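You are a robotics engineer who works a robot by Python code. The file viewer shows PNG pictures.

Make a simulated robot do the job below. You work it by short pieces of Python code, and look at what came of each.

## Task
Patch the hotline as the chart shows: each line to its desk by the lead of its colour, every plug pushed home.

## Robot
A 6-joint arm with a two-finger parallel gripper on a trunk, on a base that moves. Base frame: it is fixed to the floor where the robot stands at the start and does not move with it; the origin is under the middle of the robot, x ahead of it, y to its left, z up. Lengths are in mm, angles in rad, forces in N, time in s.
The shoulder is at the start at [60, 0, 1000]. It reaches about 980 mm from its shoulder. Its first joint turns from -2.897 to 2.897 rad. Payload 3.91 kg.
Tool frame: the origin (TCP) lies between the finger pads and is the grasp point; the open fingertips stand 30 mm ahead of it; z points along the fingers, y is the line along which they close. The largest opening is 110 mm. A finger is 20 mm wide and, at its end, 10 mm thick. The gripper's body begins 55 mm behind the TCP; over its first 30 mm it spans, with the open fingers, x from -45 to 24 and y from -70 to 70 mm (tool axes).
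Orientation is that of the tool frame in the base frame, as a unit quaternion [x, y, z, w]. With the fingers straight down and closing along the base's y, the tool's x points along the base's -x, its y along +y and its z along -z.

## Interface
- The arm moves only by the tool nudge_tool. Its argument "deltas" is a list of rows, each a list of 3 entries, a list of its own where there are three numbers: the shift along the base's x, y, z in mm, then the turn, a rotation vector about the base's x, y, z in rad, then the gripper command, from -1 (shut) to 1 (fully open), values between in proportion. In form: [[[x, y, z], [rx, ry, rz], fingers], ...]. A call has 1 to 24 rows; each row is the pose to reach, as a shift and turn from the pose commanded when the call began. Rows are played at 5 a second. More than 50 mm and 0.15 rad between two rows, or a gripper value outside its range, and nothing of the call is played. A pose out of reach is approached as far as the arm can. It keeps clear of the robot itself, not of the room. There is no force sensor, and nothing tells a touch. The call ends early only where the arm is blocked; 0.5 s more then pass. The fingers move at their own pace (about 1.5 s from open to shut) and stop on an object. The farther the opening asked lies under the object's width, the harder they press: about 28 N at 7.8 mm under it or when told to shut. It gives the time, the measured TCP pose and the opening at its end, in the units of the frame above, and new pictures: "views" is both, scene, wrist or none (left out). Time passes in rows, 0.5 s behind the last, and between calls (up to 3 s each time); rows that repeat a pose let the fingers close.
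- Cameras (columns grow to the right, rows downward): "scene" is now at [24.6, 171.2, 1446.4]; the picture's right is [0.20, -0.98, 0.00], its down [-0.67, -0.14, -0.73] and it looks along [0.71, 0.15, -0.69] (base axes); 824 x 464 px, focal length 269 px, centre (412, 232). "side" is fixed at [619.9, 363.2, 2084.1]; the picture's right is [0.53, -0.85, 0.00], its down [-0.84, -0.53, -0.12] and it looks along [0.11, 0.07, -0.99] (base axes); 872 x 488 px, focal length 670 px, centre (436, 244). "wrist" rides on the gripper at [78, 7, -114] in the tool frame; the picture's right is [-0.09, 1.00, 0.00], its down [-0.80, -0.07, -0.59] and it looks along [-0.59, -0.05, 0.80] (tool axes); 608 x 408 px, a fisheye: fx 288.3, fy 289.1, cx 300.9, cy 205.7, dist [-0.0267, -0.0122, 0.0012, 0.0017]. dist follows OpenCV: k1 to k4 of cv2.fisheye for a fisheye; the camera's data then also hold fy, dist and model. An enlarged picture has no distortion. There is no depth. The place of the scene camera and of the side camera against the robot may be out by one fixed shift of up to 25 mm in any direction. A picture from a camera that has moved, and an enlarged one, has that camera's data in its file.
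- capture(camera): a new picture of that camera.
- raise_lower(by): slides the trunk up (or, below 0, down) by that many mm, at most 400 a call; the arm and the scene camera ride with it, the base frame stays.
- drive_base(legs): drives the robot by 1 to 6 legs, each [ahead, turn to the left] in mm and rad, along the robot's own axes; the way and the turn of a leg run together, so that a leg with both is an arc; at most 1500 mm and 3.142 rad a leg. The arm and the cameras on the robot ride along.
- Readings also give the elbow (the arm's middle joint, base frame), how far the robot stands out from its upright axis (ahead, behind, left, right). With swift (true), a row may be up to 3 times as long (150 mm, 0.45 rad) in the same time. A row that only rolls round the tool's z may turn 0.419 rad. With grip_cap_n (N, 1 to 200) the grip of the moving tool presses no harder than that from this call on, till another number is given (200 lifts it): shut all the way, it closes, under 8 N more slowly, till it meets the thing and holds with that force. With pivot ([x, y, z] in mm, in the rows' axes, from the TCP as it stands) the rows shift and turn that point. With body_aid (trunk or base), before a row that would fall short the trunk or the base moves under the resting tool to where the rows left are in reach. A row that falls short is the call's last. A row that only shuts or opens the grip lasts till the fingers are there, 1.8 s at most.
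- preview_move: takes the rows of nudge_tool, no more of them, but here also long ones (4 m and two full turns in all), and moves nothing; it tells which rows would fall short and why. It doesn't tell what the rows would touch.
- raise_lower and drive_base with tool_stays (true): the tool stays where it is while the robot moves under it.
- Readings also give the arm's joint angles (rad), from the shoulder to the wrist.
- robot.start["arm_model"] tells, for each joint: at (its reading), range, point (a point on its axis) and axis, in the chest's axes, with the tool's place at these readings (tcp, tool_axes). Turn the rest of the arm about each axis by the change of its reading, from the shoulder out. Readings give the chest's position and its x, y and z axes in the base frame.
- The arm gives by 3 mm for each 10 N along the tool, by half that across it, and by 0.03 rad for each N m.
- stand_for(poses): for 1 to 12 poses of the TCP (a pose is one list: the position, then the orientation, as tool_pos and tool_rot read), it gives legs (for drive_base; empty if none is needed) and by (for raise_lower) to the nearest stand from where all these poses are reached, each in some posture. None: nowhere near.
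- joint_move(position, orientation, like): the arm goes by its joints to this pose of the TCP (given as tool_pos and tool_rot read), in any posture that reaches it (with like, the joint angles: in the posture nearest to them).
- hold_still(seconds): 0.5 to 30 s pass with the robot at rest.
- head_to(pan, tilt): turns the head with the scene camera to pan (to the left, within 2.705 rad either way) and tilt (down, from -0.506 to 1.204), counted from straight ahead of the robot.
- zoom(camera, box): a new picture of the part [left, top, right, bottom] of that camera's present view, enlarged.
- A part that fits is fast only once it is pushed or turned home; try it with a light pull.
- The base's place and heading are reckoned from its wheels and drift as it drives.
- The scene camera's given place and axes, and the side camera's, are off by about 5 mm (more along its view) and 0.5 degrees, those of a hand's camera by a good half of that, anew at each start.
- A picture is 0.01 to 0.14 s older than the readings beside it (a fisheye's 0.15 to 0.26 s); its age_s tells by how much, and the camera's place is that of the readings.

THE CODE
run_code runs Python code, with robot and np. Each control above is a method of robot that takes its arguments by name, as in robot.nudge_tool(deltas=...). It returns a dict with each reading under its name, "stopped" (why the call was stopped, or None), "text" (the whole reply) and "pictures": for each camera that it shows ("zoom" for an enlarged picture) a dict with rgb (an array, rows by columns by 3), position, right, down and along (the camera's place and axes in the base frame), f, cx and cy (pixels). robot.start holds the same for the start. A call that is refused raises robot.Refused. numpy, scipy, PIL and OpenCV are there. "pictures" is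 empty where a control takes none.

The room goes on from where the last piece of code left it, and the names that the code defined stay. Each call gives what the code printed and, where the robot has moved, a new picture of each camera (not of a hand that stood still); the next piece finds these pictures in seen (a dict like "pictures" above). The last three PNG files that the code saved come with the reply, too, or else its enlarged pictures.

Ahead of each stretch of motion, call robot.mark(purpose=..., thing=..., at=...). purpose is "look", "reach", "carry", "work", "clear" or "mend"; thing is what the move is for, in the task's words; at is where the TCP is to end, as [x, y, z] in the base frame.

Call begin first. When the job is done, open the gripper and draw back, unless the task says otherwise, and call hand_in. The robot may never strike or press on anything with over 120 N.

Request:
begin()

```text
The code runs in /workdir/runs/start0.
t: 0.0
tool_pos: [383.9, 159.7, 1282.3]
tool_rot: [0.0, 1.0, 0.0, 0.0]
gripper_width: 110.2
joint angles: [-0.457, -0.096, 0.0, 1.536, 0.0, 1.703, 0.457]
elbow: [60.6, -1.5, 1402.2]
trunk travel left (down, up): [-425.0, 185.0]
robot x, y, heading: [-1.3, -0.5, 0.002]
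stands out: [436.0, 260.0, 263.0, 263.0]
chest position: [0.3, 0.4, 999.5]
chest axes: [[1.0, 0.0, 0.0], [0.0, 1.0, 0.0], [0.0, 0.0, 1.0]]
head pan, tilt: [0.206, 0.759]
at 0 s; pictures: scene, wrist, side
```

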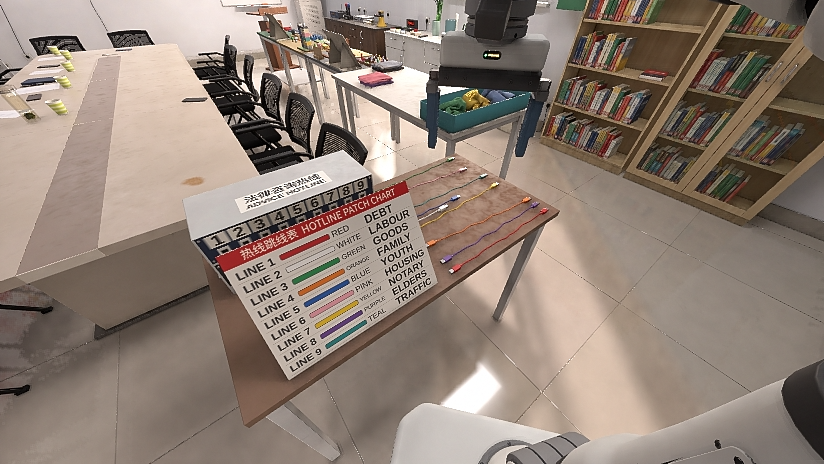

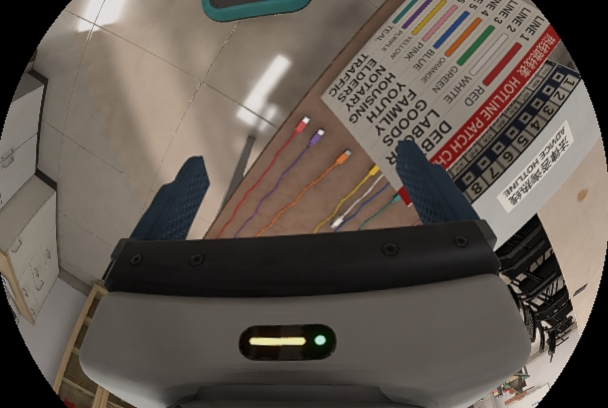

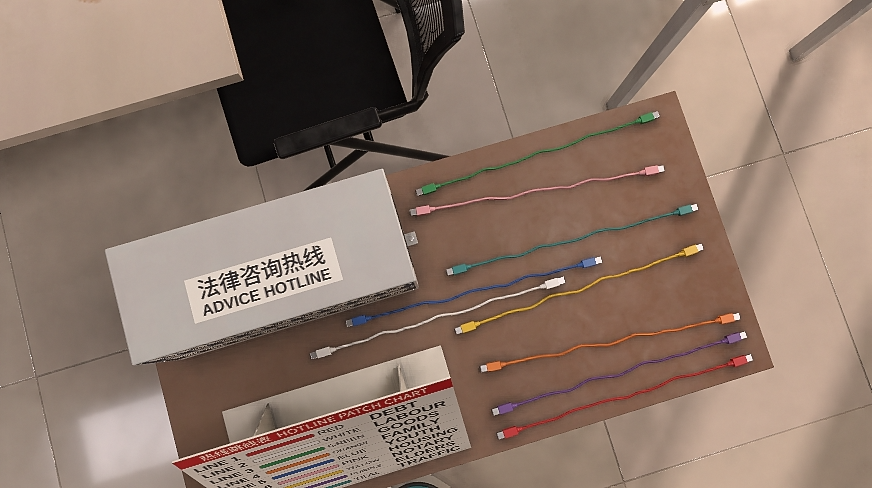

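```python
import json
print(robot.start.keys())
for k,v in robot.start.items():
    if k not in ('pictures',): print(k, v)
for k,p in robot.start['pictures'].items():
    print(k, {a:b for a,b in p.items() if a!='rgb'})
r=robot.zoom(camera='scene', box=[180,140,460,390])
r=robot.zoom(camera='scene', box=[185,165,385,290])
r=robot.zoom(camera='side', box=[90,200,480,420])
```

```text
dict_keys(['stopped', 'text', 't', 'tool_pos', 'tool_rot', 'gripper_width', 'joint angles', 'elbow', 'trunk travel left (down, up)', 'robot x, y, heading', 'stands out', 'chest position', 'chest axes', 'head pan, tilt', 'pictures', 'arm_model'])
stopped None
text t: 0.0
tool_pos: [383.9, 159.7, 1282.3]
tool_rot: [0.0, 1.0, 0.0, 0.0]
gripper_width: 110.2
joint angles: [-0.457, -0.096, 0.0, 1.536, 0.0, 1.703, 0.457]
elbow: [60.6, -1.5, 1402.2]
trunk travel left (down, up): [-425.0, 185.0]
robot x, y, heading: [-1.3, -0.5, 0.002]
stands out: [436.0, 260.0, 263.0, 263.0]
chest position: [0.3, 0.4, 999.5]
chest axes: [[1.0, 0.0, 0.0], [0.0, 1.0, 0.0], [0.0, 0.0, 1.0]]
head pan, tilt: [0.206, 0.759]
t 0.0
tool_pos [383.9, 159.7, 1282.3]
tool_rot [0.0, 1.0, 0.0, 0.0]
gripper_width 110.2
joint angles [-0.457, -0.096, 0.0, 1.536, 0.0, 1.703, 0.457]
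elbow [60.6, -1.5, 1402.2]
trunk travel left (down, up) [-425.0, 185.0]
robot x, y, heading [-1.3, -0.5, 0.002]
stands out [436.0, 260.0, 263.0, 263.0]
chest position [0.3, 0.4, 999.5]
chest axes [[1.0, 0.0, 0.0], [0.0, 1.0, 0.0], [0.0, 0.0, 1.0]]
head pan, tilt [0.206, 0.759]
arm_model {'at': [-0.45675, -0.09599, 0.0, 1.53519, 0.0, 1.70257, 0.45658], 'range': [[-2.86234, 2.86234], [-1.46608, 2.05949], [0.0, 0.0], [0.03491, 2.56563], [-2.86234, 2.86234], [-2.00713, 2.00713], [-3.00197, 3.00197]], 'point': [[60.0, 0.0, -159.8], [60.0, 0.0, 0.2], [49.6, -5.1, 119.6], [59.3, -0.4, 401.9], [160.2, 49.2, 455.0], [384.0, 159.2, 488.0], [384.0, 159.2, 418.0]], 'axis': [[0.0, 0.0, -1.0], [-0.441, 0.8975, 0.0], [0.0, 0.0, 0.0], [-0.441, 0.8975, 0.0], [0.8897, 0.4372, 0.1314], [-0.441, 0.8975, 0.0], [0.0, 0.0, -1.0]], 'slides': [False, False, False, False, False, False, False], 'tcp': [384.0, 159.2, 283.0], 'tool_axes': [[-1.0, -0.0001, 0.0], [-0.0001, 1.0, 0.0], [0.0, 0.0, -1.0]]}
scene {'position': array([  24.6,  171.2, 1446.4]), 'right': array([ 0.2044, -0.9789,  0.    ]), 'down': array([-0.6737, -0.1407, -0.7255]), 'along': array([ 0.7102,  0.1483, -0.6882]), 'f': 268.8, 'cx': 412.0, 'cy': 232.0, 'age_s': 0.019}
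wrist {'position': array([ 304.7,  167.7, 1398.5]), 'right': array([8.93e-02, 9.96e-01, 8.00e-04]), 'down': array([ 0.8005, -0.0723,  0.5949]), 'along': array([ 0.5926, -0.0525, -0.8037]), 'f': 288.3, 'cx': 300.9, 'cy': 205.7, 'fy': 289.1, 'dist': array([-0.0267, -0.0122,  0.0012,  0.0017]), 'model': 'fisheye', 'age_s': 0.203}
side {'position': array([ 619.9,  363.2, 2084.1]), 'right': array([ 0.5321, -0.8467,  0.    ]), 'down': array([-0.8401, -0.528 , -0.1241]), 'along': array([ 0.1051,  0.066 , -0.9923]), 'f': 670.4, 'cx': 436.0, 'cy': 244.0, 'age_s': 0.112}
at 0 s; pictures: 002_zoom.png, 003_zoom.png, 004_zoom.png
```

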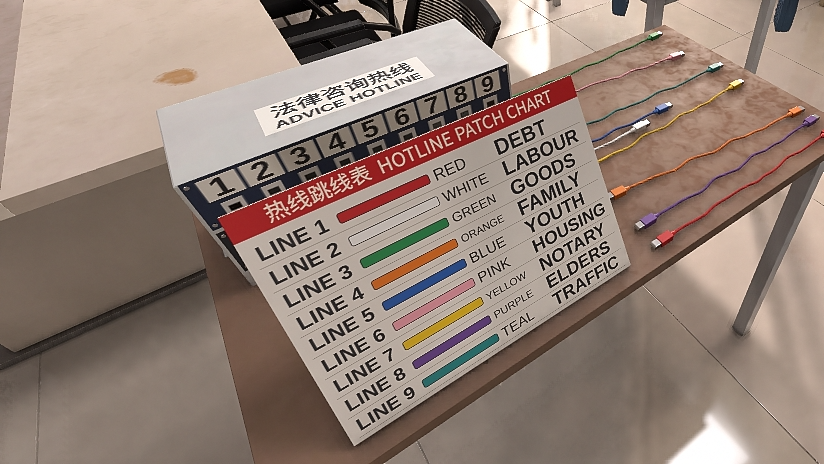

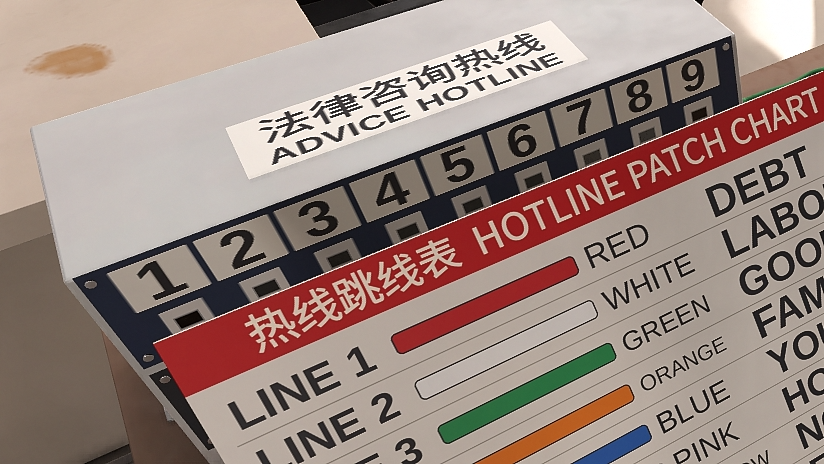

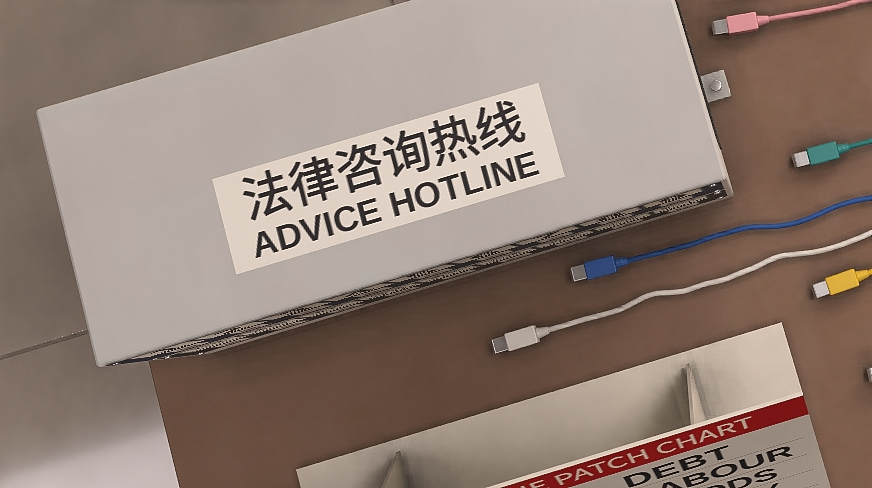

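```python
from PIL import Image
import cv2
Z={}
def zoom(cam, box, name=None):
    r=robot.zoom(camera=cam, box=box)
    p=r['pictures']['zoom']
    if name: Z[name]=p
    return p
p=zoom('side',[440,300,590,450],'a')
print({a:b for a,b in p.items() if a!='rgb'}, p['rgb'].shape)
p=zoom('scene',[400,140,570,290],'b')
print({a:b for a,b in p.items() if a!='rgb'}, p['rgb'].shape)
p=zoom('side',[150,320,500,488],'c')
```

```text
{'position': array([ 619.9,  363.2, 2084.1]), 'right': array([ 0.5321, -0.8467,  0.    ]), 'down': array([-0.8401, -0.528 , -0.1241]), 'along': array([ 0.1051,  0.066 , -0.9923]), 'f': 2181.0, 'cx': 179.0, 'cy': -182.2, 'age_s': 0.112} (488, 872, 3)
{'position': array([  24.6,  171.2, 1446.4]), 'right': array([ 0.2044, -0.9789,  0.    ]), 'down': array([-0.6737, -0.1407, -0.7255]), 'along': array([ 0.7102,  0.1483, -0.6882]), 'f': 831.5, 'cx': 186.2, 'cy': 284.6, 'age_s': 0.019} (464, 824, 3)
at 0 s; pictures: 005_zoom.png, 006_zoom.png, 007_zoom.png
```

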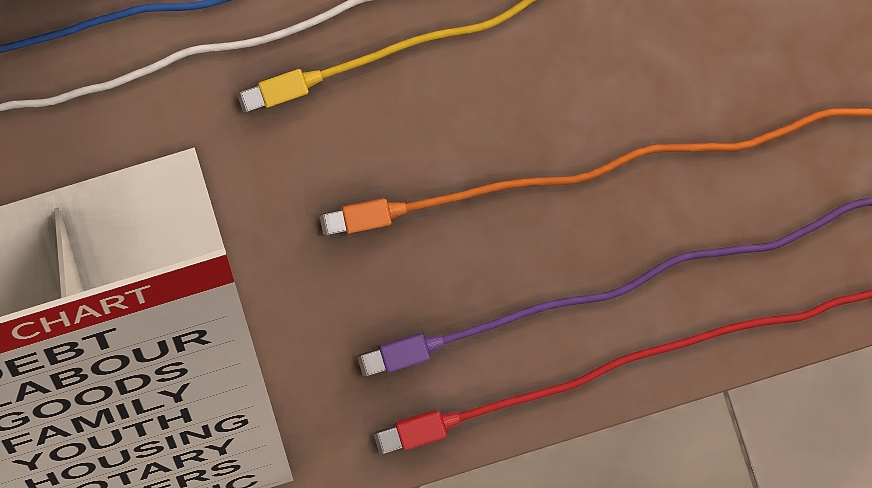

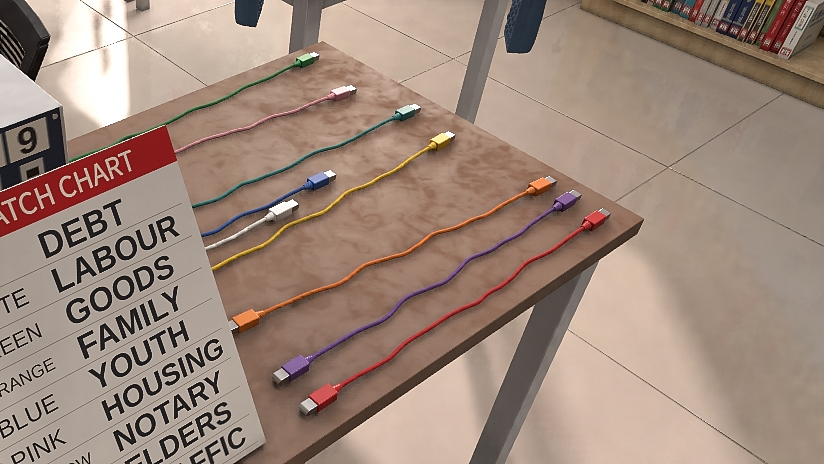

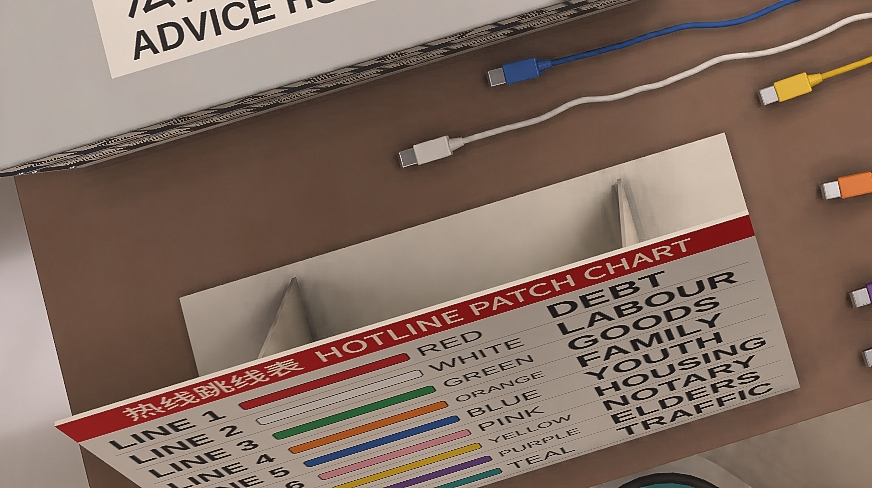

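```python
np.set_printoptions(precision=1, suppress=True, linewidth=160)
def ray(p,u,v):
    if p.get('model')=='fisheye':
        K=np.array([[p['f'],0,p['cx']],[0,p['fy'],p['cy']],[0,0,1]],float)
        xd=(u-p['cx'])/p['f']; yd=(v-p['cy'])/p['fy']
        rd=np.hypot(xd,yd); th=rd; k=p['dist']
        for _ in range(20):
            t2=th*th
            f=th*(1+k[0]*t2+k[1]*t2**2+k[2]*t2**3+k[3]*t2**4)-rd
            df=1+3*k[0]*t2+5*k[1]*t2**2+7*k[2]*t2**3+9*k[3]*t2**4
            th-=f/df
        s=np.sin(th)/max(rd,1e-9)
        d=np.array(p['right'])*xd*s+np.array(p['down'])*yd*s+np.array(p['along'])*np.cos(th)
    else:
        d=np.array(p['right'])*(u-p['cx'])/p['f']+np.array(p['down'])*(v-p['cy'])/p['f']+np.array(p['along'])
    return np.array(p['position'],float), d/np.linalg.norm(d)
def proj(p,X):
    X=np.atleast_2d(np.array(X,float))-np.array(p['position'])
    x=X@np.array(p['right']);y=X@np.array(p['down']);z=X@np.array(p['along'])
    if p.get('model')=='fisheye':
        r=np.hypot(x,y); th=np.arctan2(r,z);k=p['dist'];t2=th*th
        rd=th*(1+k[0]*t2+k[1]*t2**2+k[2]*t2**3+k[3]*t2**4)
        out=np.c_[p['cx']+p['f']*rd*x/np.maximum(r,1e-9), p['cy']+p['fy']*rd*y/np.maximum(r,1e-9)]
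    else:
        out=np.c_[p['cx']+p['f']*x/z,p['cy']+p['f']*y/z]
    return out[0] if len(out)==1 else out
def onz(p,u,v,z):
    o,d=ray(p,u,v); return o+d*(z-o[2])/d[2]
def onplane(p,u,v,P0,n):
    o,d=ray(p,u,v); return o+d*((np.array(P0)-o)@n)/(d@n)
def tri(*obs):
    A=np.zeros((3,3));b=np.zeros(3);R=[]
    for p,u,v in obs:
        o,d=ray(p,u,v);M=np.eye(3)-np.outer(d,d);A+=M;b+=M@o;R.append((o,M))
    X=np.linalg.solve(A,b)
    return X,np.array([np.linalg.norm(M@(X-o)) for o,M in R])
S=robot.start['pictures']['scene'];D=robot.start['pictures']['side'];W=robot.start['pictures']['wrist']
pts={'table front right':((560,210),(774,367)),'table back right':((458,153),(675,91)),
'box top front left':((191,240),(133,364)),'box top front right':((372,174),(417,285)),'box top back left':((184,199),(105,250)),'box top back right':((343,150),(385,168)),
'chart top left':((216,257),(172,462)),'chart top right':((407,180),(452,378)),'chart bottom right':((438,283),(471,448)),
'red L':((455,268),(511,432)),'red R':((543,210),(739,362)),'green R':((450,159),(646,118))}
for k,(a,b) in pts.items():
    print(k,*tri((S,*a),(D,*b)))
```

```text
table front right [ 891.8 -203.8  825.4] [0.5 0.5]
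table back right [1256.9  206.2  824.4] [6.2 6.2]
box top front left [ 326.8  727.  1033.9] [3.6 3.6]
box top front right [ 660.8  422.5 1036.3] [1.2 1.2]
box top back left [ 449.7  864.6 1034.1] [6.1 6.1]
box top back right [ 792.6  566.6 1030.9] [1.6 1.6]
chart top left [ 259.3  579.1 1088.1] [4.8 4.8]
chart top right [ 571.6  301.4 1087.5] [3.4 3.4]
chart bottom right [471.1 192.9 833.3] [1.7 1.7]
red L [533.4 149.1 834.5] [1. 1.]
red R [ 863.  -138.2  837.5] [2. 2.]
green R [1174.8  232.7  833.3] [1.5 1.5]
at 0 s; pictures: none, as the robot has not moved
```

```python
ang=np.radians(-42.2)
U=np.array([np.cos(ang),np.sin(ang),0]);V=np.array([-np.sin(ang),np.cos(ang),0]);ZZ=np.array([0,0,1.])
def T(X): 
    X=np.array(X,float);return np.stack([X@U,X@V,X[...,2]],-1)
def B(t): 
    t=np.array(t,float);return t[...,0:1]*U+t[...,1:2]*V+t[...,2:3]*ZZ
for k,(a,b) in pts.items(): print(k,T(tri((S,*a),(D,*b))[0]))
p=zoom('wrist',[420,40,600,230],'w')
Image.fromarray(p['rgb']).rotate(180).save('w.png')
def rect(p,O,ex,ey,w,h,s=2):
    xs,ys=np.meshgrid(np.arange(int(w*s))/s,np.arange(int(h*s))/s)
    P=np.array(O)+xs[...,None]*ex+ys[...,None]*ey
    uv=proj(p,P.reshape(-1,3)).reshape(*xs.shape,2).astype(np.float32)
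    return cv2.remap(p['rgb'],uv[...,0]-0.5,uv[...,1]-0.5,cv2.INTER_CUBIC)
p=zoom('side',[275,260,425,344],'e')
Image.fromarray(p['rgb']).save('e.png')
p=zoom('scene',[180,220,280,310],'f')
Image.fromarray(p['rgb']).save('f.png')
```

```text
table front right [797.6 448.  825.4]
table back right [792.6 997.1 824.4]
box top front left [-246.2  758.  1033.9]
box top front right [ 205.7  756.9 1036.3]
box top back left [-247.7  942.6 1034.1]
box top back right [ 206.6  952.2 1030.9]
chart top left [-197.   603.2 1088.1]
chart top right [ 221.1  607.2 1087.5]
chart bottom right [219.5 459.4 833.3]
red L [295.  468.8 834.5]
red R [732.1 477.3 837.5]
green R [714.  961.5 833.3]
at 0 s; pictures: w.png, e.png, f.png
```

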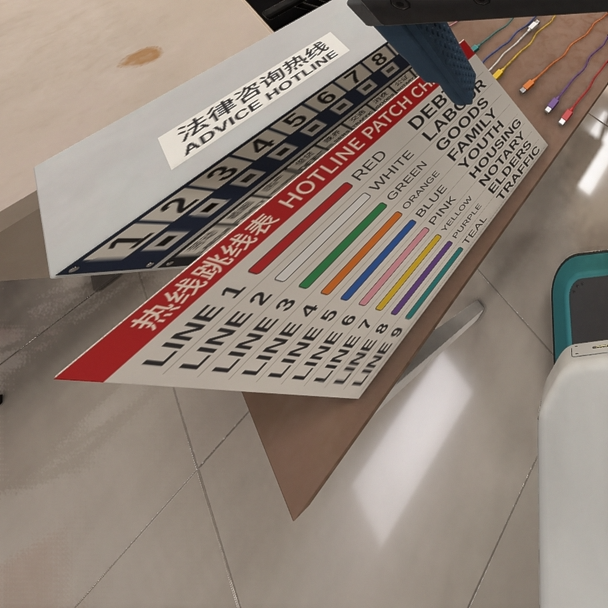

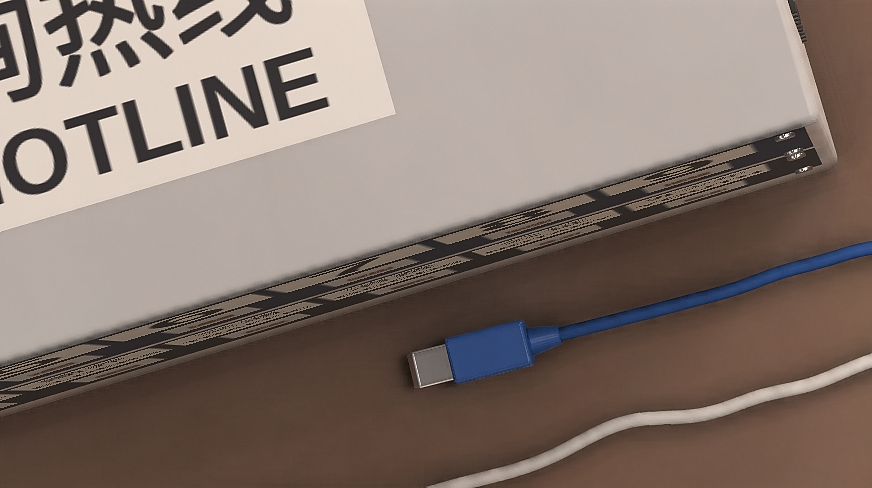

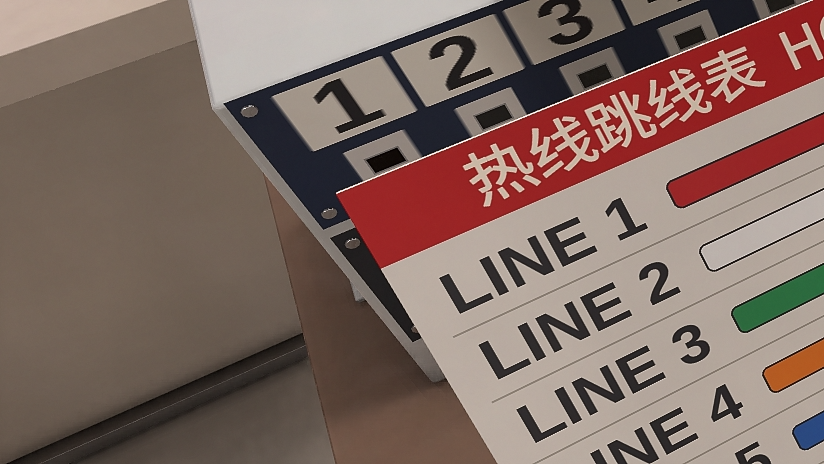

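```python
P0=B([0,757,0])
f=Z['f']
for k,uv in {'s1':(386,160),'s2':(492,117),'s3':(594,76),'screw tl':(249,111),'screw bl':(329,213),'screw2 tl':(352,243),'screw2 bl':(415,330),'bottom left':(433,381),'top left':(216,108)}.items():
    print(k,T(onplane(f,*uv,P0,V)))
c=Z['c']
for k,uv in {'foot back L':(180,297),'foot back R':(724,133),'foot front R':(800,388),'rib R':(618,180),'rib L':(295,277)}.items():
    print(k,T(onz(c,*uv,828)))
for k,uv in {'green':((428,189),(646,118)),'pink':((423,210),(652,170)),'teal':((459,269),(686,209)),'blue':((359,321),(589,262)),'white':((323,353),(553,283)),'yellow':((468,327),(691,250)),'orange':((493,366),(728,319)),'purple':((505,409),(734,338)),'red':((511,432),(739,362))}.items():
    print(k,T(onz(D,*uv[0],833)),T(onz(D,*uv[1],833)))
im=rect(D,B([-300,1050,825]),U,-V,1150,700,1)
Image.fromarray(im).save('top.png')
w=zoom('wrist',[440,55,585,200],'w2')
im=rect(w,B([-260,757,1045]),U,-ZZ,480,230,2.5)
Image.fromarray(im).save('panel.png')
```

```text
s1 [-202.7  757.   972. ]
s2 [-156.6  757.   972.7]
s3 [-109.8  757.   973.2]
screw tl [-233.7  757.  1022.9]
screw bl [-233.5  757.   955.6]
screw2 tl [-233.6  757.   934. ]
screw2 bl [-235.3  757.   866. ]
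bottom left [-243.1  757.   827.4]
top left [-242.4  757.  1029.9]
foot back L [-202.5  645.   828. ]
foot back R [214.8 651.9 828. ]
foot front R [218.4 459.6 828. ]
rib R [129.8 639.9 828. ]
rib L [-117.6  636.1  828. ]
green [271.3 941.6 833. ] [713.  962.5 833. ]
pink [251.3 905.2 833. ] [692.5 861.9 833. ]
teal [286.3 779.1 833. ] [731.3 772.7 833. ]
blue [ 81.2 736.1 833. ] [524.5 726.  833. ]
white [  2.3 697.4 833. ] [448.1 706.5 833. ]
yellow [272.8 671.  833. ] [715.7 695.9 833. ]
orange [297.5 590.1 833. ] [741.2 555.  833. ]
purple [296.9 510.  833. ] [740.7 518.9 833. ]
red [295.9 467.9 833. ] [735.4 475.  833. ]
at 0 s; pictures: top.png, panel.png
```

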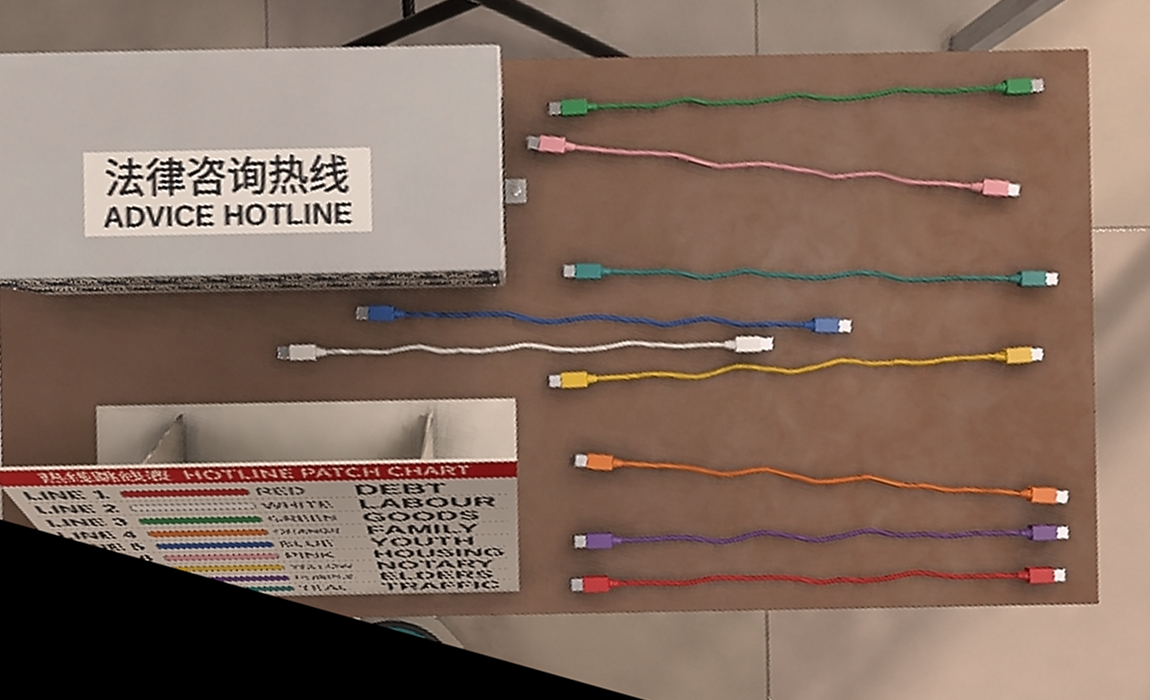

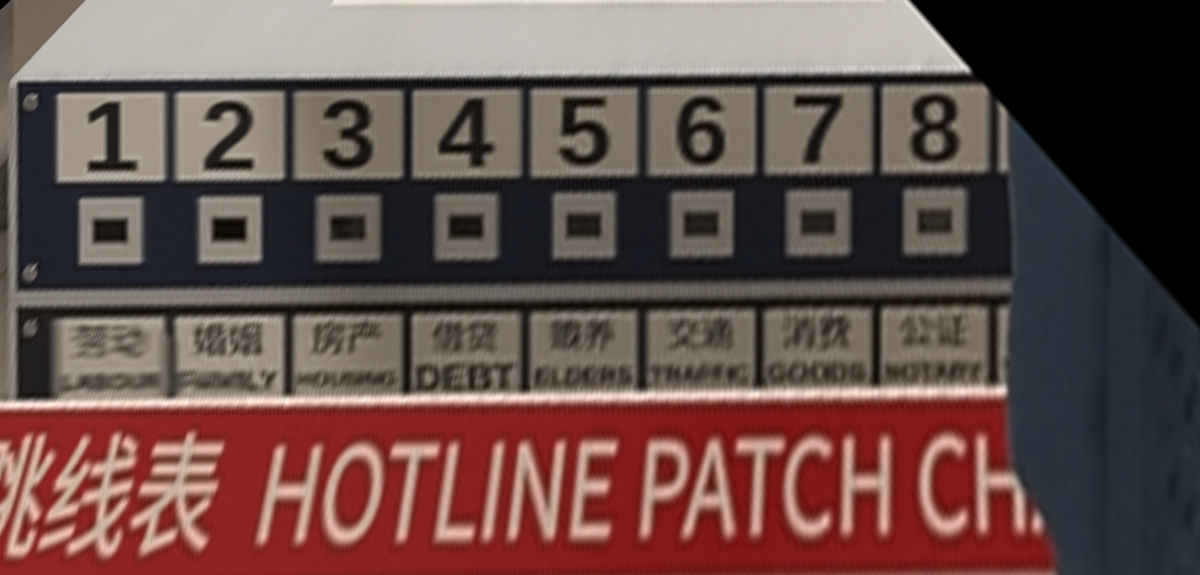

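```python
def grid(p,name,step=50):
    im=p['rgb'].copy()
    Image.fromarray(im).save(name)
p=zoom('scene',[410,0,570,170],'grip')
p=zoom('wrist',[270,80,400,210],'wplugs')
p=zoom('wrist',[320,0,600,200],'wchart')
```

```text
at 0 s; pictures: 012_zoom.png, 013_zoom.png, 014_zoom.png
```

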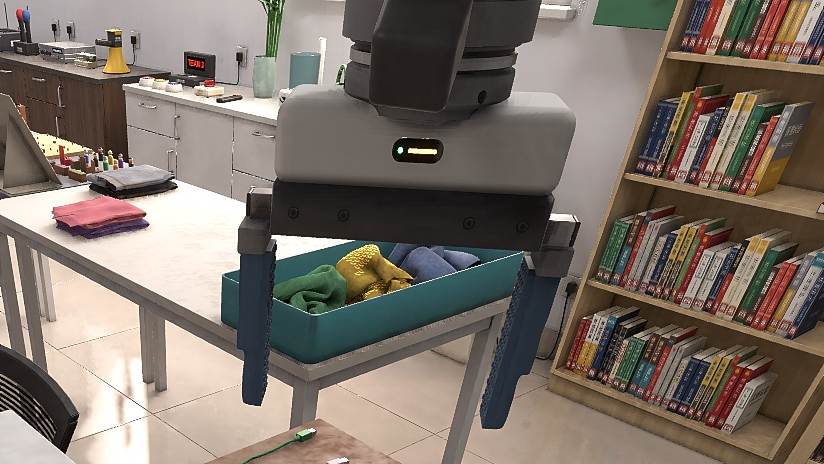

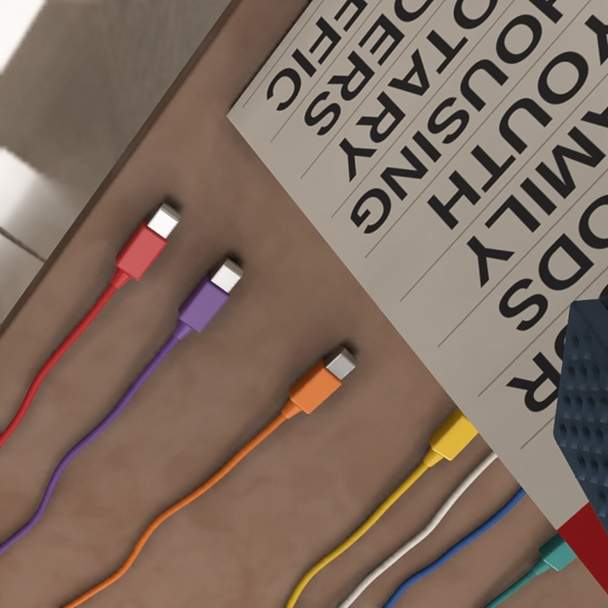

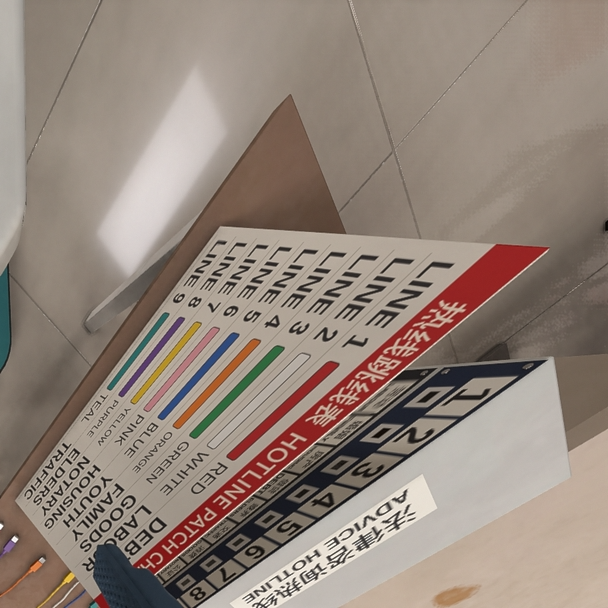

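```python
from scipy.optimize import least_squares
from scipy.spatial.transform import Rotation as Rot
def corr(p,dt,dr):
    q=dict(p);R=Rot.from_rotvec(dr).as_matrix()
    q['position']=np.array(p['position'])+dt
    A=np.array([p['right'],p['down'],p['along']],float).T
    u_,_,vt=np.linalg.svd(A);A=R@u_@vt
    q['right'],q['down'],q['along']=A.T
    return q
Z['S']=S;Z['D']=D
obs={'red':[('w','wplugs',141,251),('d','a',421,428),('s','b',324,396)],
'purple':[('w','wplugs',204,305),('d','a',405,351),('s','b',297,365)],
'orange':[('w','wplugs',316,386),('d','a',366,214),('s','b',246,319)],
'cBR':[('w','wplugs',227,116),('d','c',800,388),('s','b',267,442)],
'cTL':[('w','wchart',549,247),('d','c',55,423),('s','f',337,191)],
'cTR':[('d','c',748,213),('s','b',167,125)],
'cBL':[('w','wchart',219,226),('s','S',290,379)],
'bFL':[('w','wchart',554,357),('s','f',216,108),('d','D',133,364)],
'bBL':[('w','wchart',570,476),('s','S',184,199),('d','D',105,250)],
'bFR':[('s','b',62,107),('d','e',818,118)],
'tFL':[('w','wchart',290,94),('s','S',246,425)],
'tFR':[('s','b',643,218),('d','D',774,367)],
'tBR':[('s','b',324,42),('d','D',675,91)]}
names=list(obs)
X0=np.array([tri(*[(Z[z],u,v) for c,z,u,v in obs[n]])[0] for n in names])
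def res(x):
    sh=x[:3];C={'s':(sh+x[3:6],x[6:9]),'d':(sh+x[9:12],x[12:15]),'w':(x[15:18],x[18:21])}
    r=[*(sh/15),*(x[3:6]/4),*(x[6:9]/.006),*(x[9:12]/4),*(x[12:15]/.006),*(x[15:18]/2),*(x[18:21]/.004)]
    X=x[21:].reshape(-1,3)
    for n,P in zip(names,X):
        for c,z,u,v in obs[n]:
            r+=list((proj(corr(Z[z],*C[c]),P)-[u,v])/1.5)
    for (u,v),P in [((253,404),[383.9,219.7,1252.3]),((492,427),[383.9,99.7,1252.3])]:
        r+=list((proj(corr(Z['grip'],*C['s']),P)-[u,v])/4)
    return np.array(r)
sol=least_squares(res,np.r_[np.zeros(21),X0.ravel()],x_scale='jac')
x=sol.x;print(sol.cost);print('scene',x[:3]+x[3:6],x[6:9]*1000,'side',x[:3]+x[9:12],x[12:15]*1000,'wrist',x[15:18],x[18:21]*1000)
L0={n:P for n,P in zip(names,x[21:].reshape(-1,3))}
for n in names:print(n,T(L0[n]))
CS=(x[:3]+x[3:6],x[6:9]);CD=(x[:3]+x[9:12],x[12:15])
p=corr(zoom('scene',[200,160,460,390]),*CS)
ex=L0['cTR']-L0['cTL'];ex/=np.linalg.norm(ex);ey=L0['cBR']-L0['cTR'];hh=np.linalg.norm(ey);ey/=hh
print(T(ex)*100,T(ey)*100,hh)
Image.fromarray(rect(p,L0['cTL']-10*ex-10*ey,ex,ey,440,315,2)).save('chart.png')
```

```text
8.014496533591352
scene [ -9.    2.6 -11.8] [0.3 3.4 0.9] side [ -5.1  -1.2 -16.8] [ 1.1 -2.4  0.5] wrist [1.2 0.1 1.4] [-1.1 -4.   0.9]
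red [293.9 466.7 810.8]
purple [296.9 509.8 812.7]
orange [297.  588.5 811. ]
cBR [216.8 458.9 810.8]
cTL [-203.8  601.4 1070.9]
cTR [ 214.4  608.  1069. ]
cBL [-199.1  450.6  815.3]
bFL [-253.5  756.6 1014.4]
bBL [-255.4  942.2 1015.3]
bFR [ 202.7  763.8 1012.2]
tFL [-297.4  426.   805.5]
tFR [798.6 447.2 800.5]
tBR [ 790.4 1001.9  799.6]
[100.    1.6  -0.5] [  0.8 -50.  -86.6] 298.1707248579133
at 0 s; pictures: chart.png
```

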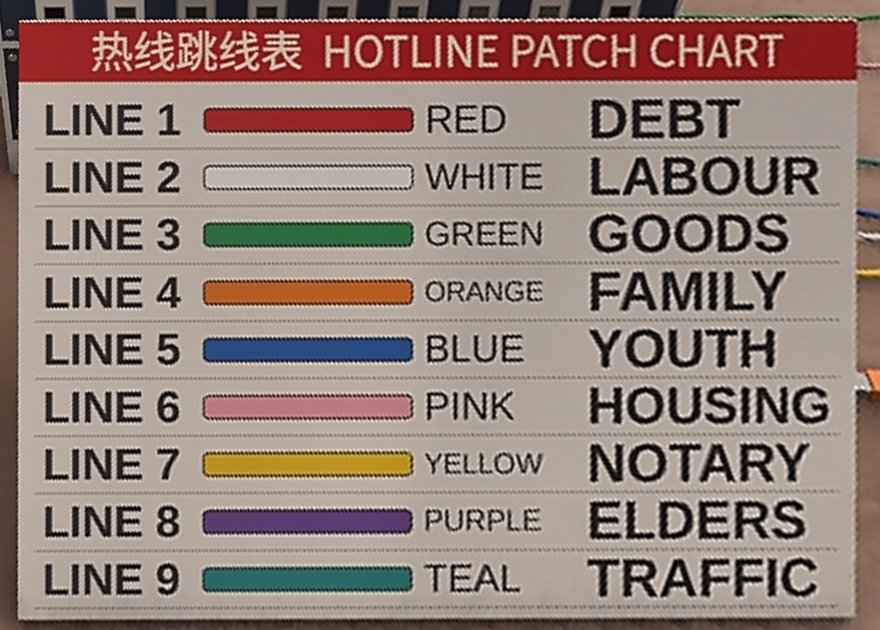

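```python
ang=np.radians(-41.3)
U=np.array([np.cos(ang),np.sin(ang),0]);V=np.array([-np.sin(ang),np.cos(ang),0])
for n in names:print(n,T(L0[n]))
AM=robot.start['arm_model']
JI=[0,1,3,4,5,6]
def fk(q):
    R=np.eye(3);t=np.zeros(3);pts=[]
    for i in range(7):
        a=np.array(AM['axis'][i],float);p=np.array(AM['point'][i],float)
        pts.append(R@p+t)
        if i==2: continue
        Ri=Rot.from_rotvec(a/np.linalg.norm(a)*(q[i]-AM['at'][i])).as_matrix()
        t=R@(p-Ri@p)+t;R=R@Ri
    return R@np.array(AM['tcp'])+t, R@np.array(AM['tool_axes']).T, np.array(pts)
lo=np.array(AM['range'])[JI,0];hi=np.array(AM['range'])[JI,1]
def ik(P,R,chest,head,q0):
    Rb=Rot.from_euler('z',head).as_matrix()
    Pc=Rb.T@(P-chest);Rc=Rb.T@R
    def f(x):
        q=np.zeros(7);q[JI]=x;p,r,_=fk(q)
        return np.r_[(p-Pc),200*Rot.from_matrix(r@Rc.T).as_rotvec()]
    s=least_squares(f,np.clip(np.array(q0)[JI],lo+1e-3,hi-1e-3),bounds=(lo,hi),max_nfev=60)
    q=np.zeros(7);q[JI]=s.x
    return q,np.linalg.norm(s.fun)
def Rplug(az,th=30,roll=0):
    # az: plug direction in degrees from U (ccw)
    d=U*np.cos(np.radians(az))+V*np.sin(np.radians(az));t=np.radians(th)
    z=d*np.sin(t)-ZZ*np.cos(t);x=-d*np.cos(t)-ZZ*np.sin(t)
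    R=np.c_[x,np.cross(z,x),z]
    return Rot.from_rotvec(d*np.radians(roll)).as_matrix()@R
def Rchart(sgn,yaw=0):
    z=-V*.5-ZZ*np.sqrt(.75);x=U*sgn
    return Rot.from_euler('z',np.radians(yaw)).as_matrix()@np.c_[x,np.cross(z,x),z]
def tcp_for(tip,R): return B(tip)-30*R[:,2]
key={'green L':((258,945,808),Rplug(180)),'pink L':((238,905,808),Rplug(175)),'red L':((290,465,808),Rplug(180)),'white L':((-10,697,808),Rplug(170)),
'blue R':((510,722,808),Rplug(0)),'free1':((200,490,808),Rplug(-20)),'free2':((100,490,808),Rplug(-40)),'free3':((550,700,808),Rplug(0)),
'L1':((-215,745,862),Rplug(90)),'L9':((160,745,862),Rplug(90)),'U1':((-215,745,952),Rplug(90)),'U9':((160,745,952),Rplug(90)),
'chart':((0,582,1030),Rchart(1)),'chart up':((0,582,1270),Rchart(1)),'chart box':((-25,850,1245),Rchart(1,-180)),
'chart-':((0,582,1030),Rchart(-1)),'chart up-':((0,582,1270),Rchart(-1)),'chart box-':((-25,850,1245),Rchart(-1,180)),}
np.set_printoptions(precision=2)
for bu,bv,hz in [(160,190,1185),(160,190,1080)]:
    print('base',bu,bv,hz)
    ch=B([bu,bv,hz]);hd=ang+np.pi/2
    for k,(tip,R) in key.items():
        P=tcp_for(tip,R);w=T(P-205*R[:,2]);az=np.arctan2(w[0]-bu,w[1]-bv-60)
        xx=T(R[:,0]);j6=np.arctan2(-xx[0],-xx[1])
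        best=None
        q,e=ik(P,R,ch,hd,[az,.6,0,1.5,0,1.0,(j6-az)])
        print(k,q,round(e,1))
```

```text
red [301.2 462.  810.8]
purple [304.9 505.1 812.7]
orange [306.2 583.8 811. ]
cBR [223.9 455.4 810.8]
cTL [-194.3  604.5 1070.9]
cTR [ 223.9  604.6 1069. ]
cBL [-192.   453.7  815.3]
bFL [-241.6  760.5 1014.4]
bBL [-240.5  946.1 1015.3]
bFR [ 214.6  760.6 1012.2]
tFL [-290.7  430.6  805.5]
tFR [805.5 434.6 800.5]
tBR [806.  989.4 799.6]
base 160 190 1185
green L [ 0.3   1.46  0.    0.71  0.54  1.19 -2.13] 0.0
pink L [ 0.29  1.29  0.    1.1   0.64  0.97 -2.21] 0.0
red L [ 0.81  0.95  0.    2.28  0.63  0.46 -3.  ] 26.7
white L [-0.13  0.98  0.    2.05  1.69  0.5  -2.93] 0.0
blue R [ 0.46  1.06  0.    1.74 -1.39  0.47  2.43] 0.0
free1 [-0.18  0.95  0.    2.34 -0.89  0.45  3.  ] 40.0
free2 [-0.4   0.96  0.    2.26 -0.34  0.46  3.  ] 19.3
free3 [ 0.54  1.06  0.    1.74 -1.47  0.44  2.42] 0.0
L1 [-0.78  0.95  0.    1.77 -1.49  0.36  2.19] 0.0
L9 [-0.    0.81  0.    2.27  0.   -0.46 -0.  ] 0.0
U1 [-0.78  0.76  0.    1.82 -1.14  0.4   1.82] 0.0
U9 [-0.    0.56  0.    2.32  0.   -0.26 -0.  ] 0.0
chart [-0.34  0.52  0.    2.    0.19  1.12 -1.35] 0.0
chart up [-0.34  0.2   0.    1.73  0.17  1.7  -1.25] 0.0
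chart box [-0.37  0.32  0.    1.64 -0.28  0.71  2.11] 0.0
chart- [-0.34  0.52  0.    2.    0.19  1.12  1.79] 0.0
chart up- [-0.34  0.2   0.    1.73  0.17  1.7   1.89] 0.0
chart box- [-0.37  0.32  0.    1.64 -0.28  0.71 -1.04] 0.0
base 160 190 1080
green L [ 0.3   1.25  0.    0.86  0.53  1.24 -2.1 ] 0.0
pink L [ 0.29  1.09  0.    1.21  0.6   1.05 -2.14] 0.0
red L [ 0.84  0.64  0.    2.43  0.61  0.58 -3.  ] 6.1
white L [-0.13  0.72  0.    2.14  1.37  0.51 -2.57] 0.0
blue R [ 0.46  0.83  0.    1.83 -1.14  0.52  2.14] 0.0
free1 [-0.22  0.61  0.    2.52 -0.87  0.52  3.  ] 13.9
free2 [-0.43  0.65  0.    2.38 -0.33  0.63  3.  ] 6.7
free3 [ 0.54  0.83  0.    1.83 -1.19  0.48  2.11] 0.0
L1 [-0.78  0.73  0.    1.82 -1.09  0.41  1.76] 0.0
L9 [-0.    0.52  0.    2.32  0.   -0.22 -0.  ] 0.0
U1 [-0.78  0.57  0.    1.8  -0.8   0.52  1.44] 0.0
U9 [-0.    0.3   0.    2.3  -0.    0.02  0.  ] 0.0
chart [-0.34  0.34  0.    1.93  0.17  1.37 -1.31] 0.0
chart up [-0.34  0.17  0.    1.49  0.18  1.98 -1.2 ] 0.0
chart box [-0.37  0.28  0.    1.41 -0.22  0.97  2.02] 0.0
chart- [-0.34  0.34  0.    1.93  0.17  1.37  1.83] 0.0
chart up- [-0.34  0.17  0.    1.49  0.18  1.98  1.94] 0.0
chart box- [-0.37  0.28  0.    1.41 -0.22  0.97 -1.12] 0.0
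at 0 s; pictures: none, as the robot has not moved
```

```python
for bu,bv,hz in [(160,170,820),(120,170,780)]:
    print('base',bu,bv,hz)
    ch=B([bu,bv,hz]);hd=ang+np.pi/2
    for k,(tip,R) in key.items():
        if 'chart' in k: continue
        P=tcp_for(tip,R);w=T(P-205*R[:,2]);az=np.arctan2(w[0]-bu,w[1]-bv-60)
        xx=T(R[:,0]);j6=np.arctan2(-xx[0],-xx[1])
        q,e=ik(P,R,ch,hd,[az,.6,0,1.5,0,1.0,np.clip(j6-az,-2.5,2.5)])
        pts_=fk(q)[2]@Rot.from_euler('z',hd).as_matrix().T+ch
        print(k,q,round(e,1),'elbow',T(pts_[3]).round())
print(robot.preview_move(deltas=[[[0,0,0],[0,0,0],1]])['text'])
```

```text
base 160 170 820
green L [ 0.29  1.15  0.    0.36  0.51  1.77 -1.8 ] 0.0 elbow [270. 594. 951.]
pink L [ 0.29  0.84  0.    0.95  0.52  1.47 -1.85] 0.0 elbow [ 251.  541. 1058.]
red L [ 0.81 -0.01  0.    2.28  0.37  1.29 -2.56] 0.0 elbow [ 184.  253. 1220.]
white L [-0.12  0.23  0.    1.97  0.66  0.89 -1.69] 0.0 elbow [ 144.  359. 1200.]
blue R [ 0.44  0.44  0.    1.66 -0.61  0.9   1.48] 0.0 elbow [ 248.  416. 1165.]
free1 [-0.23 -0.09  0.    2.36 -0.46  1.21  2.39] 0.0 elbow [ 160.  232. 1222.]
free2 [-0.42  0.05  0.    2.21 -0.23  1.37  2.79] 0.0 elbow [ 136.  283. 1218.]
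free3 [ 0.53  0.44  0.    1.66 -0.61  0.86  1.41] 0.0 elbow [ 263.  407. 1166.]
L1 [-0.76  0.4   0.    1.57 -0.48  0.84  1.02] 0.0 elbow [  29.  369. 1174.]
L9 [-0.    0.05  0.    2.04 -0.    0.52 -0.  ] 0.0 elbow [ 160.  288. 1218.]
U1 [-0.76  0.36  0.    1.38 -0.41  1.04  0.9 ] 0.0 elbow [  40.  358. 1182.]
U9 [-0.   -0.02  0.    1.86 -0.    0.77 -0.  ] 0.0 elbow [ 160.  261. 1221.]
base 120 170 780
green L [ 0.35  1.18  0.    0.2   0.53  1.86 -1.77] 14.6 elbow [250. 591. 899.]
pink L [ 0.34  0.88  0.    0.77  0.51  1.62 -1.83] 0.0 elbow [ 231.  544. 1004.]
red L [ 0.89  0.01  0.    2.14  0.33  1.43 -2.57] 0.0 elbow [ 151.  255. 1180.]
white L [-0.03  0.18  0.    1.92  0.61  1.01 -1.69] 0.0 elbow [ 117.  339. 1167.]
blue R [ 0.51  0.45  0.    1.53 -0.56  0.97  1.34] 0.0 elbow [ 221.  412. 1124.]
free1 [-0.1  -0.17  0.    2.31 -0.49  1.28  2.23] 0.0 elbow [ 123.  201. 1181.]
free2 [-0.32 -0.04  0.    2.19 -0.27  1.46  2.68] 0.0 elbow [ 113.  251. 1181.]
free3 [ 0.59  0.45  0.    1.52 -0.55  0.93  1.26] 0.0 elbow [ 236.  404. 1123.]
L1 [-0.7   0.31  0.    1.59 -0.43  0.87  0.92] 0.0 elbow [  18.  351. 1150.]
L9 [ 0.1   0.02  0.    1.96  0.08  0.64 -0.15] 0.0 elbow [ 125.  275. 1179.]
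U1 [-0.7   0.28  0.    1.38 -0.37  1.09  0.81] 0.0 elbow [  25.  343. 1154.]
U9 [ 0.1  -0.02  0.    1.76  0.06  0.88 -0.13] 0.0 elbow [ 123.  258. 1181.]
every row is in reach
at 0 s; pictures: scene, wrist, side
```

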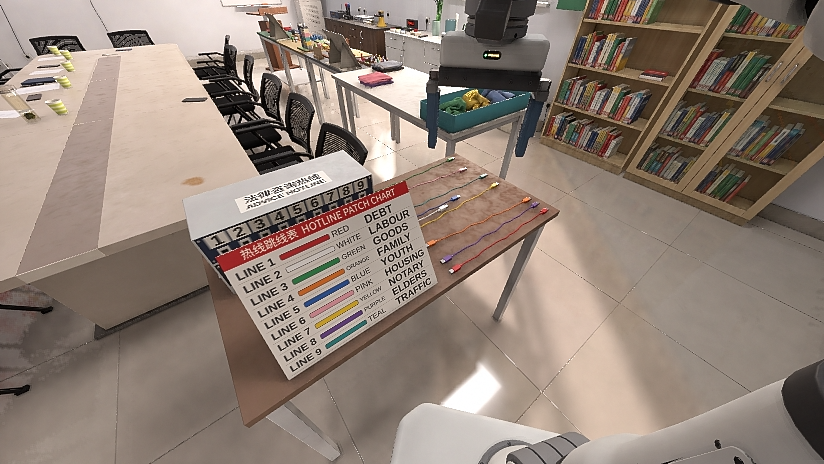

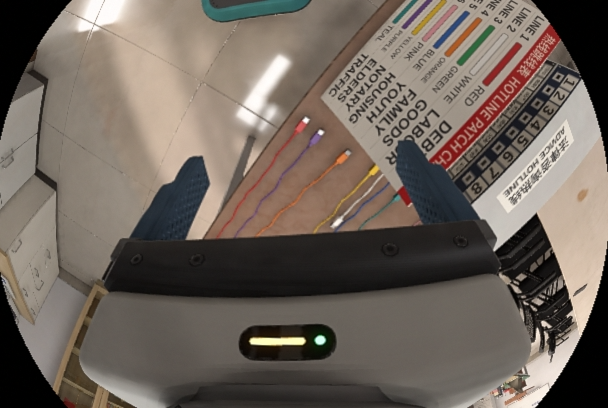

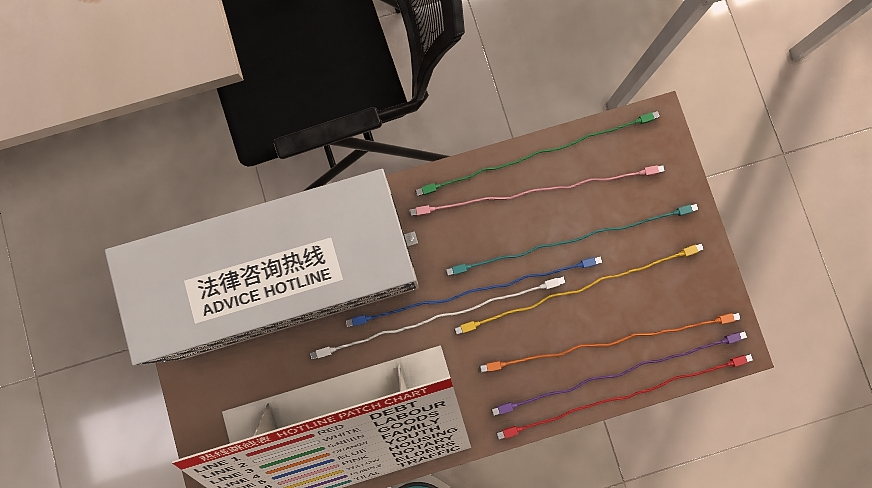

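```python
p=zoom('wrist',[130,0,430,120],'wb')
p=zoom('scene',[330,330,700,464],'sb')
p=zoom('side',[360,440,500,488],'db')
```

```text
at 0 s; pictures: 018_zoom.png, 019_zoom.png, 020_zoom.png
```

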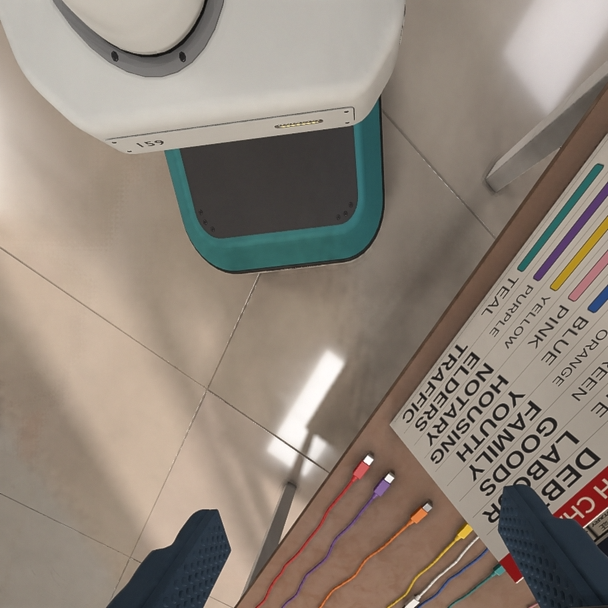

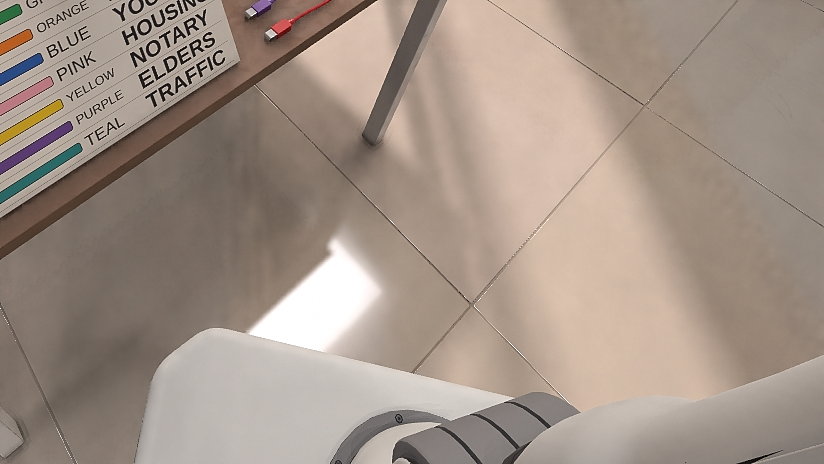

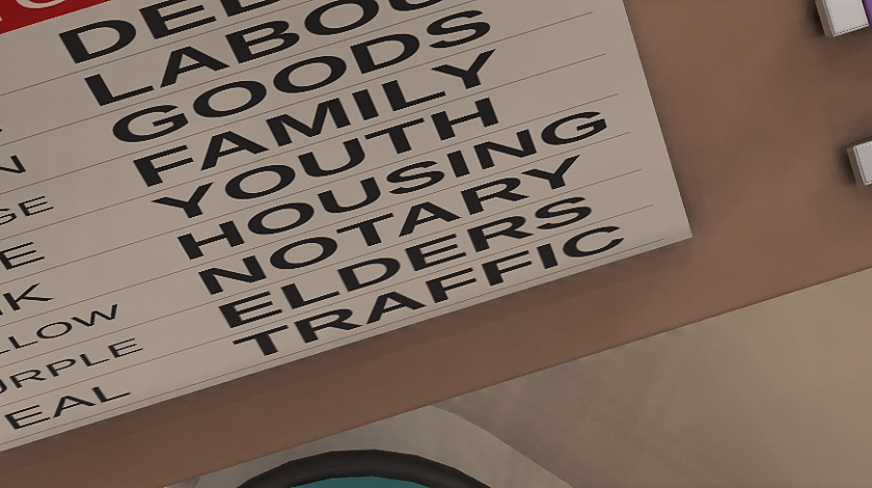

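```python
wb=Z['wb'];sb=corr(Z['sb'],*CS)
print(tri((wb,366,112),(sb,215,329)))
print(tri((wb,402,40),(sb,153,378)))
for z in (800,820): print([onz(wb,u,v,z).round() for u,v in [(366,112),(403,40),(128,154),(20,70)]])
for z in (150,250,320): print([onz(wb,u,v,z).round() for u,v in [(372,245),(300,264),(200,262),(383,150)]])
print(T(onz(wb,493,187,0)),T(onz(sb,372,143,0)))
```

```text
(array([169.34, 181.21, 820.4 ]), array([4.14, 4.14]))
(array([125.21, 223.05, 806.26]), array([0.54, 0.54]))
[array([165., 186., 800.]), array([123., 224., 800.]), array([172., -64., 800.]), array([ 109., -143.,  800.])]
[array([169., 185., 820.]), array([129., 222., 820.]), array([176., -56., 820.]), array([ 115., -132.,  820.])]
[array([226., 203., 150.]), array([245.,  24., 150.]), array([ 220., -219.,  150.]), array([ 71., 238., 150.])]
[array([232., 200., 250.]), array([250.,  36., 250.]), array([ 227., -188.,  250.]), array([ 89., 232., 250.])]
[array([236., 198., 320.]), array([254.,  44., 320.]), array([ 231., -167.,  320.]), array([102., 228., 320.])]
[-244.09  477.29    0.  ] [749.28 463.97   0.  ]
at 0 s; pictures: none, as the robot has not moved
```

```python
robot.mark(purpose='reach',thing='the chart (it blocks the panel)',at=B([15,597,1057]).round().tolist())
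r=robot.drive_base(legs=[[160,0],[100,0.85]])
print(r['text'])
print(T(np.r_[r['robot x, y, heading'][:2],0]),T(r['tool_pos']))
```

```text
t: 4.2
tool_pos: [396.7, 424.0, 1283.2]
tool_rot: [-0.398, 0.917, 0.0, -0.002]
gripper_width: 110.2
joint angles: [-0.456, -0.094, 0.0, 1.532, 0.002, 1.705, 0.456]
elbow: [293.0, 76.3, 1402.3]
trunk travel left (down, up): [-425.0, 185.0]
robot x, y, heading: [250.6, 34.9, 0.816]
stands out: [437.0, 260.0, 263.0, 263.0]
chest position: [250.5, 34.0, 999.9]
chest axes: [[0.6846, 0.7289, -0.0004], [-0.7289, 0.6846, 0.0002], [0.0004, 0.0002, 1.0]]
head pan, tilt: [0.206, 0.759]
[165.23 191.62   0.  ] [  18.19  580.36 1283.2 ]
at 4 s; pictures: scene, wrist, side
```

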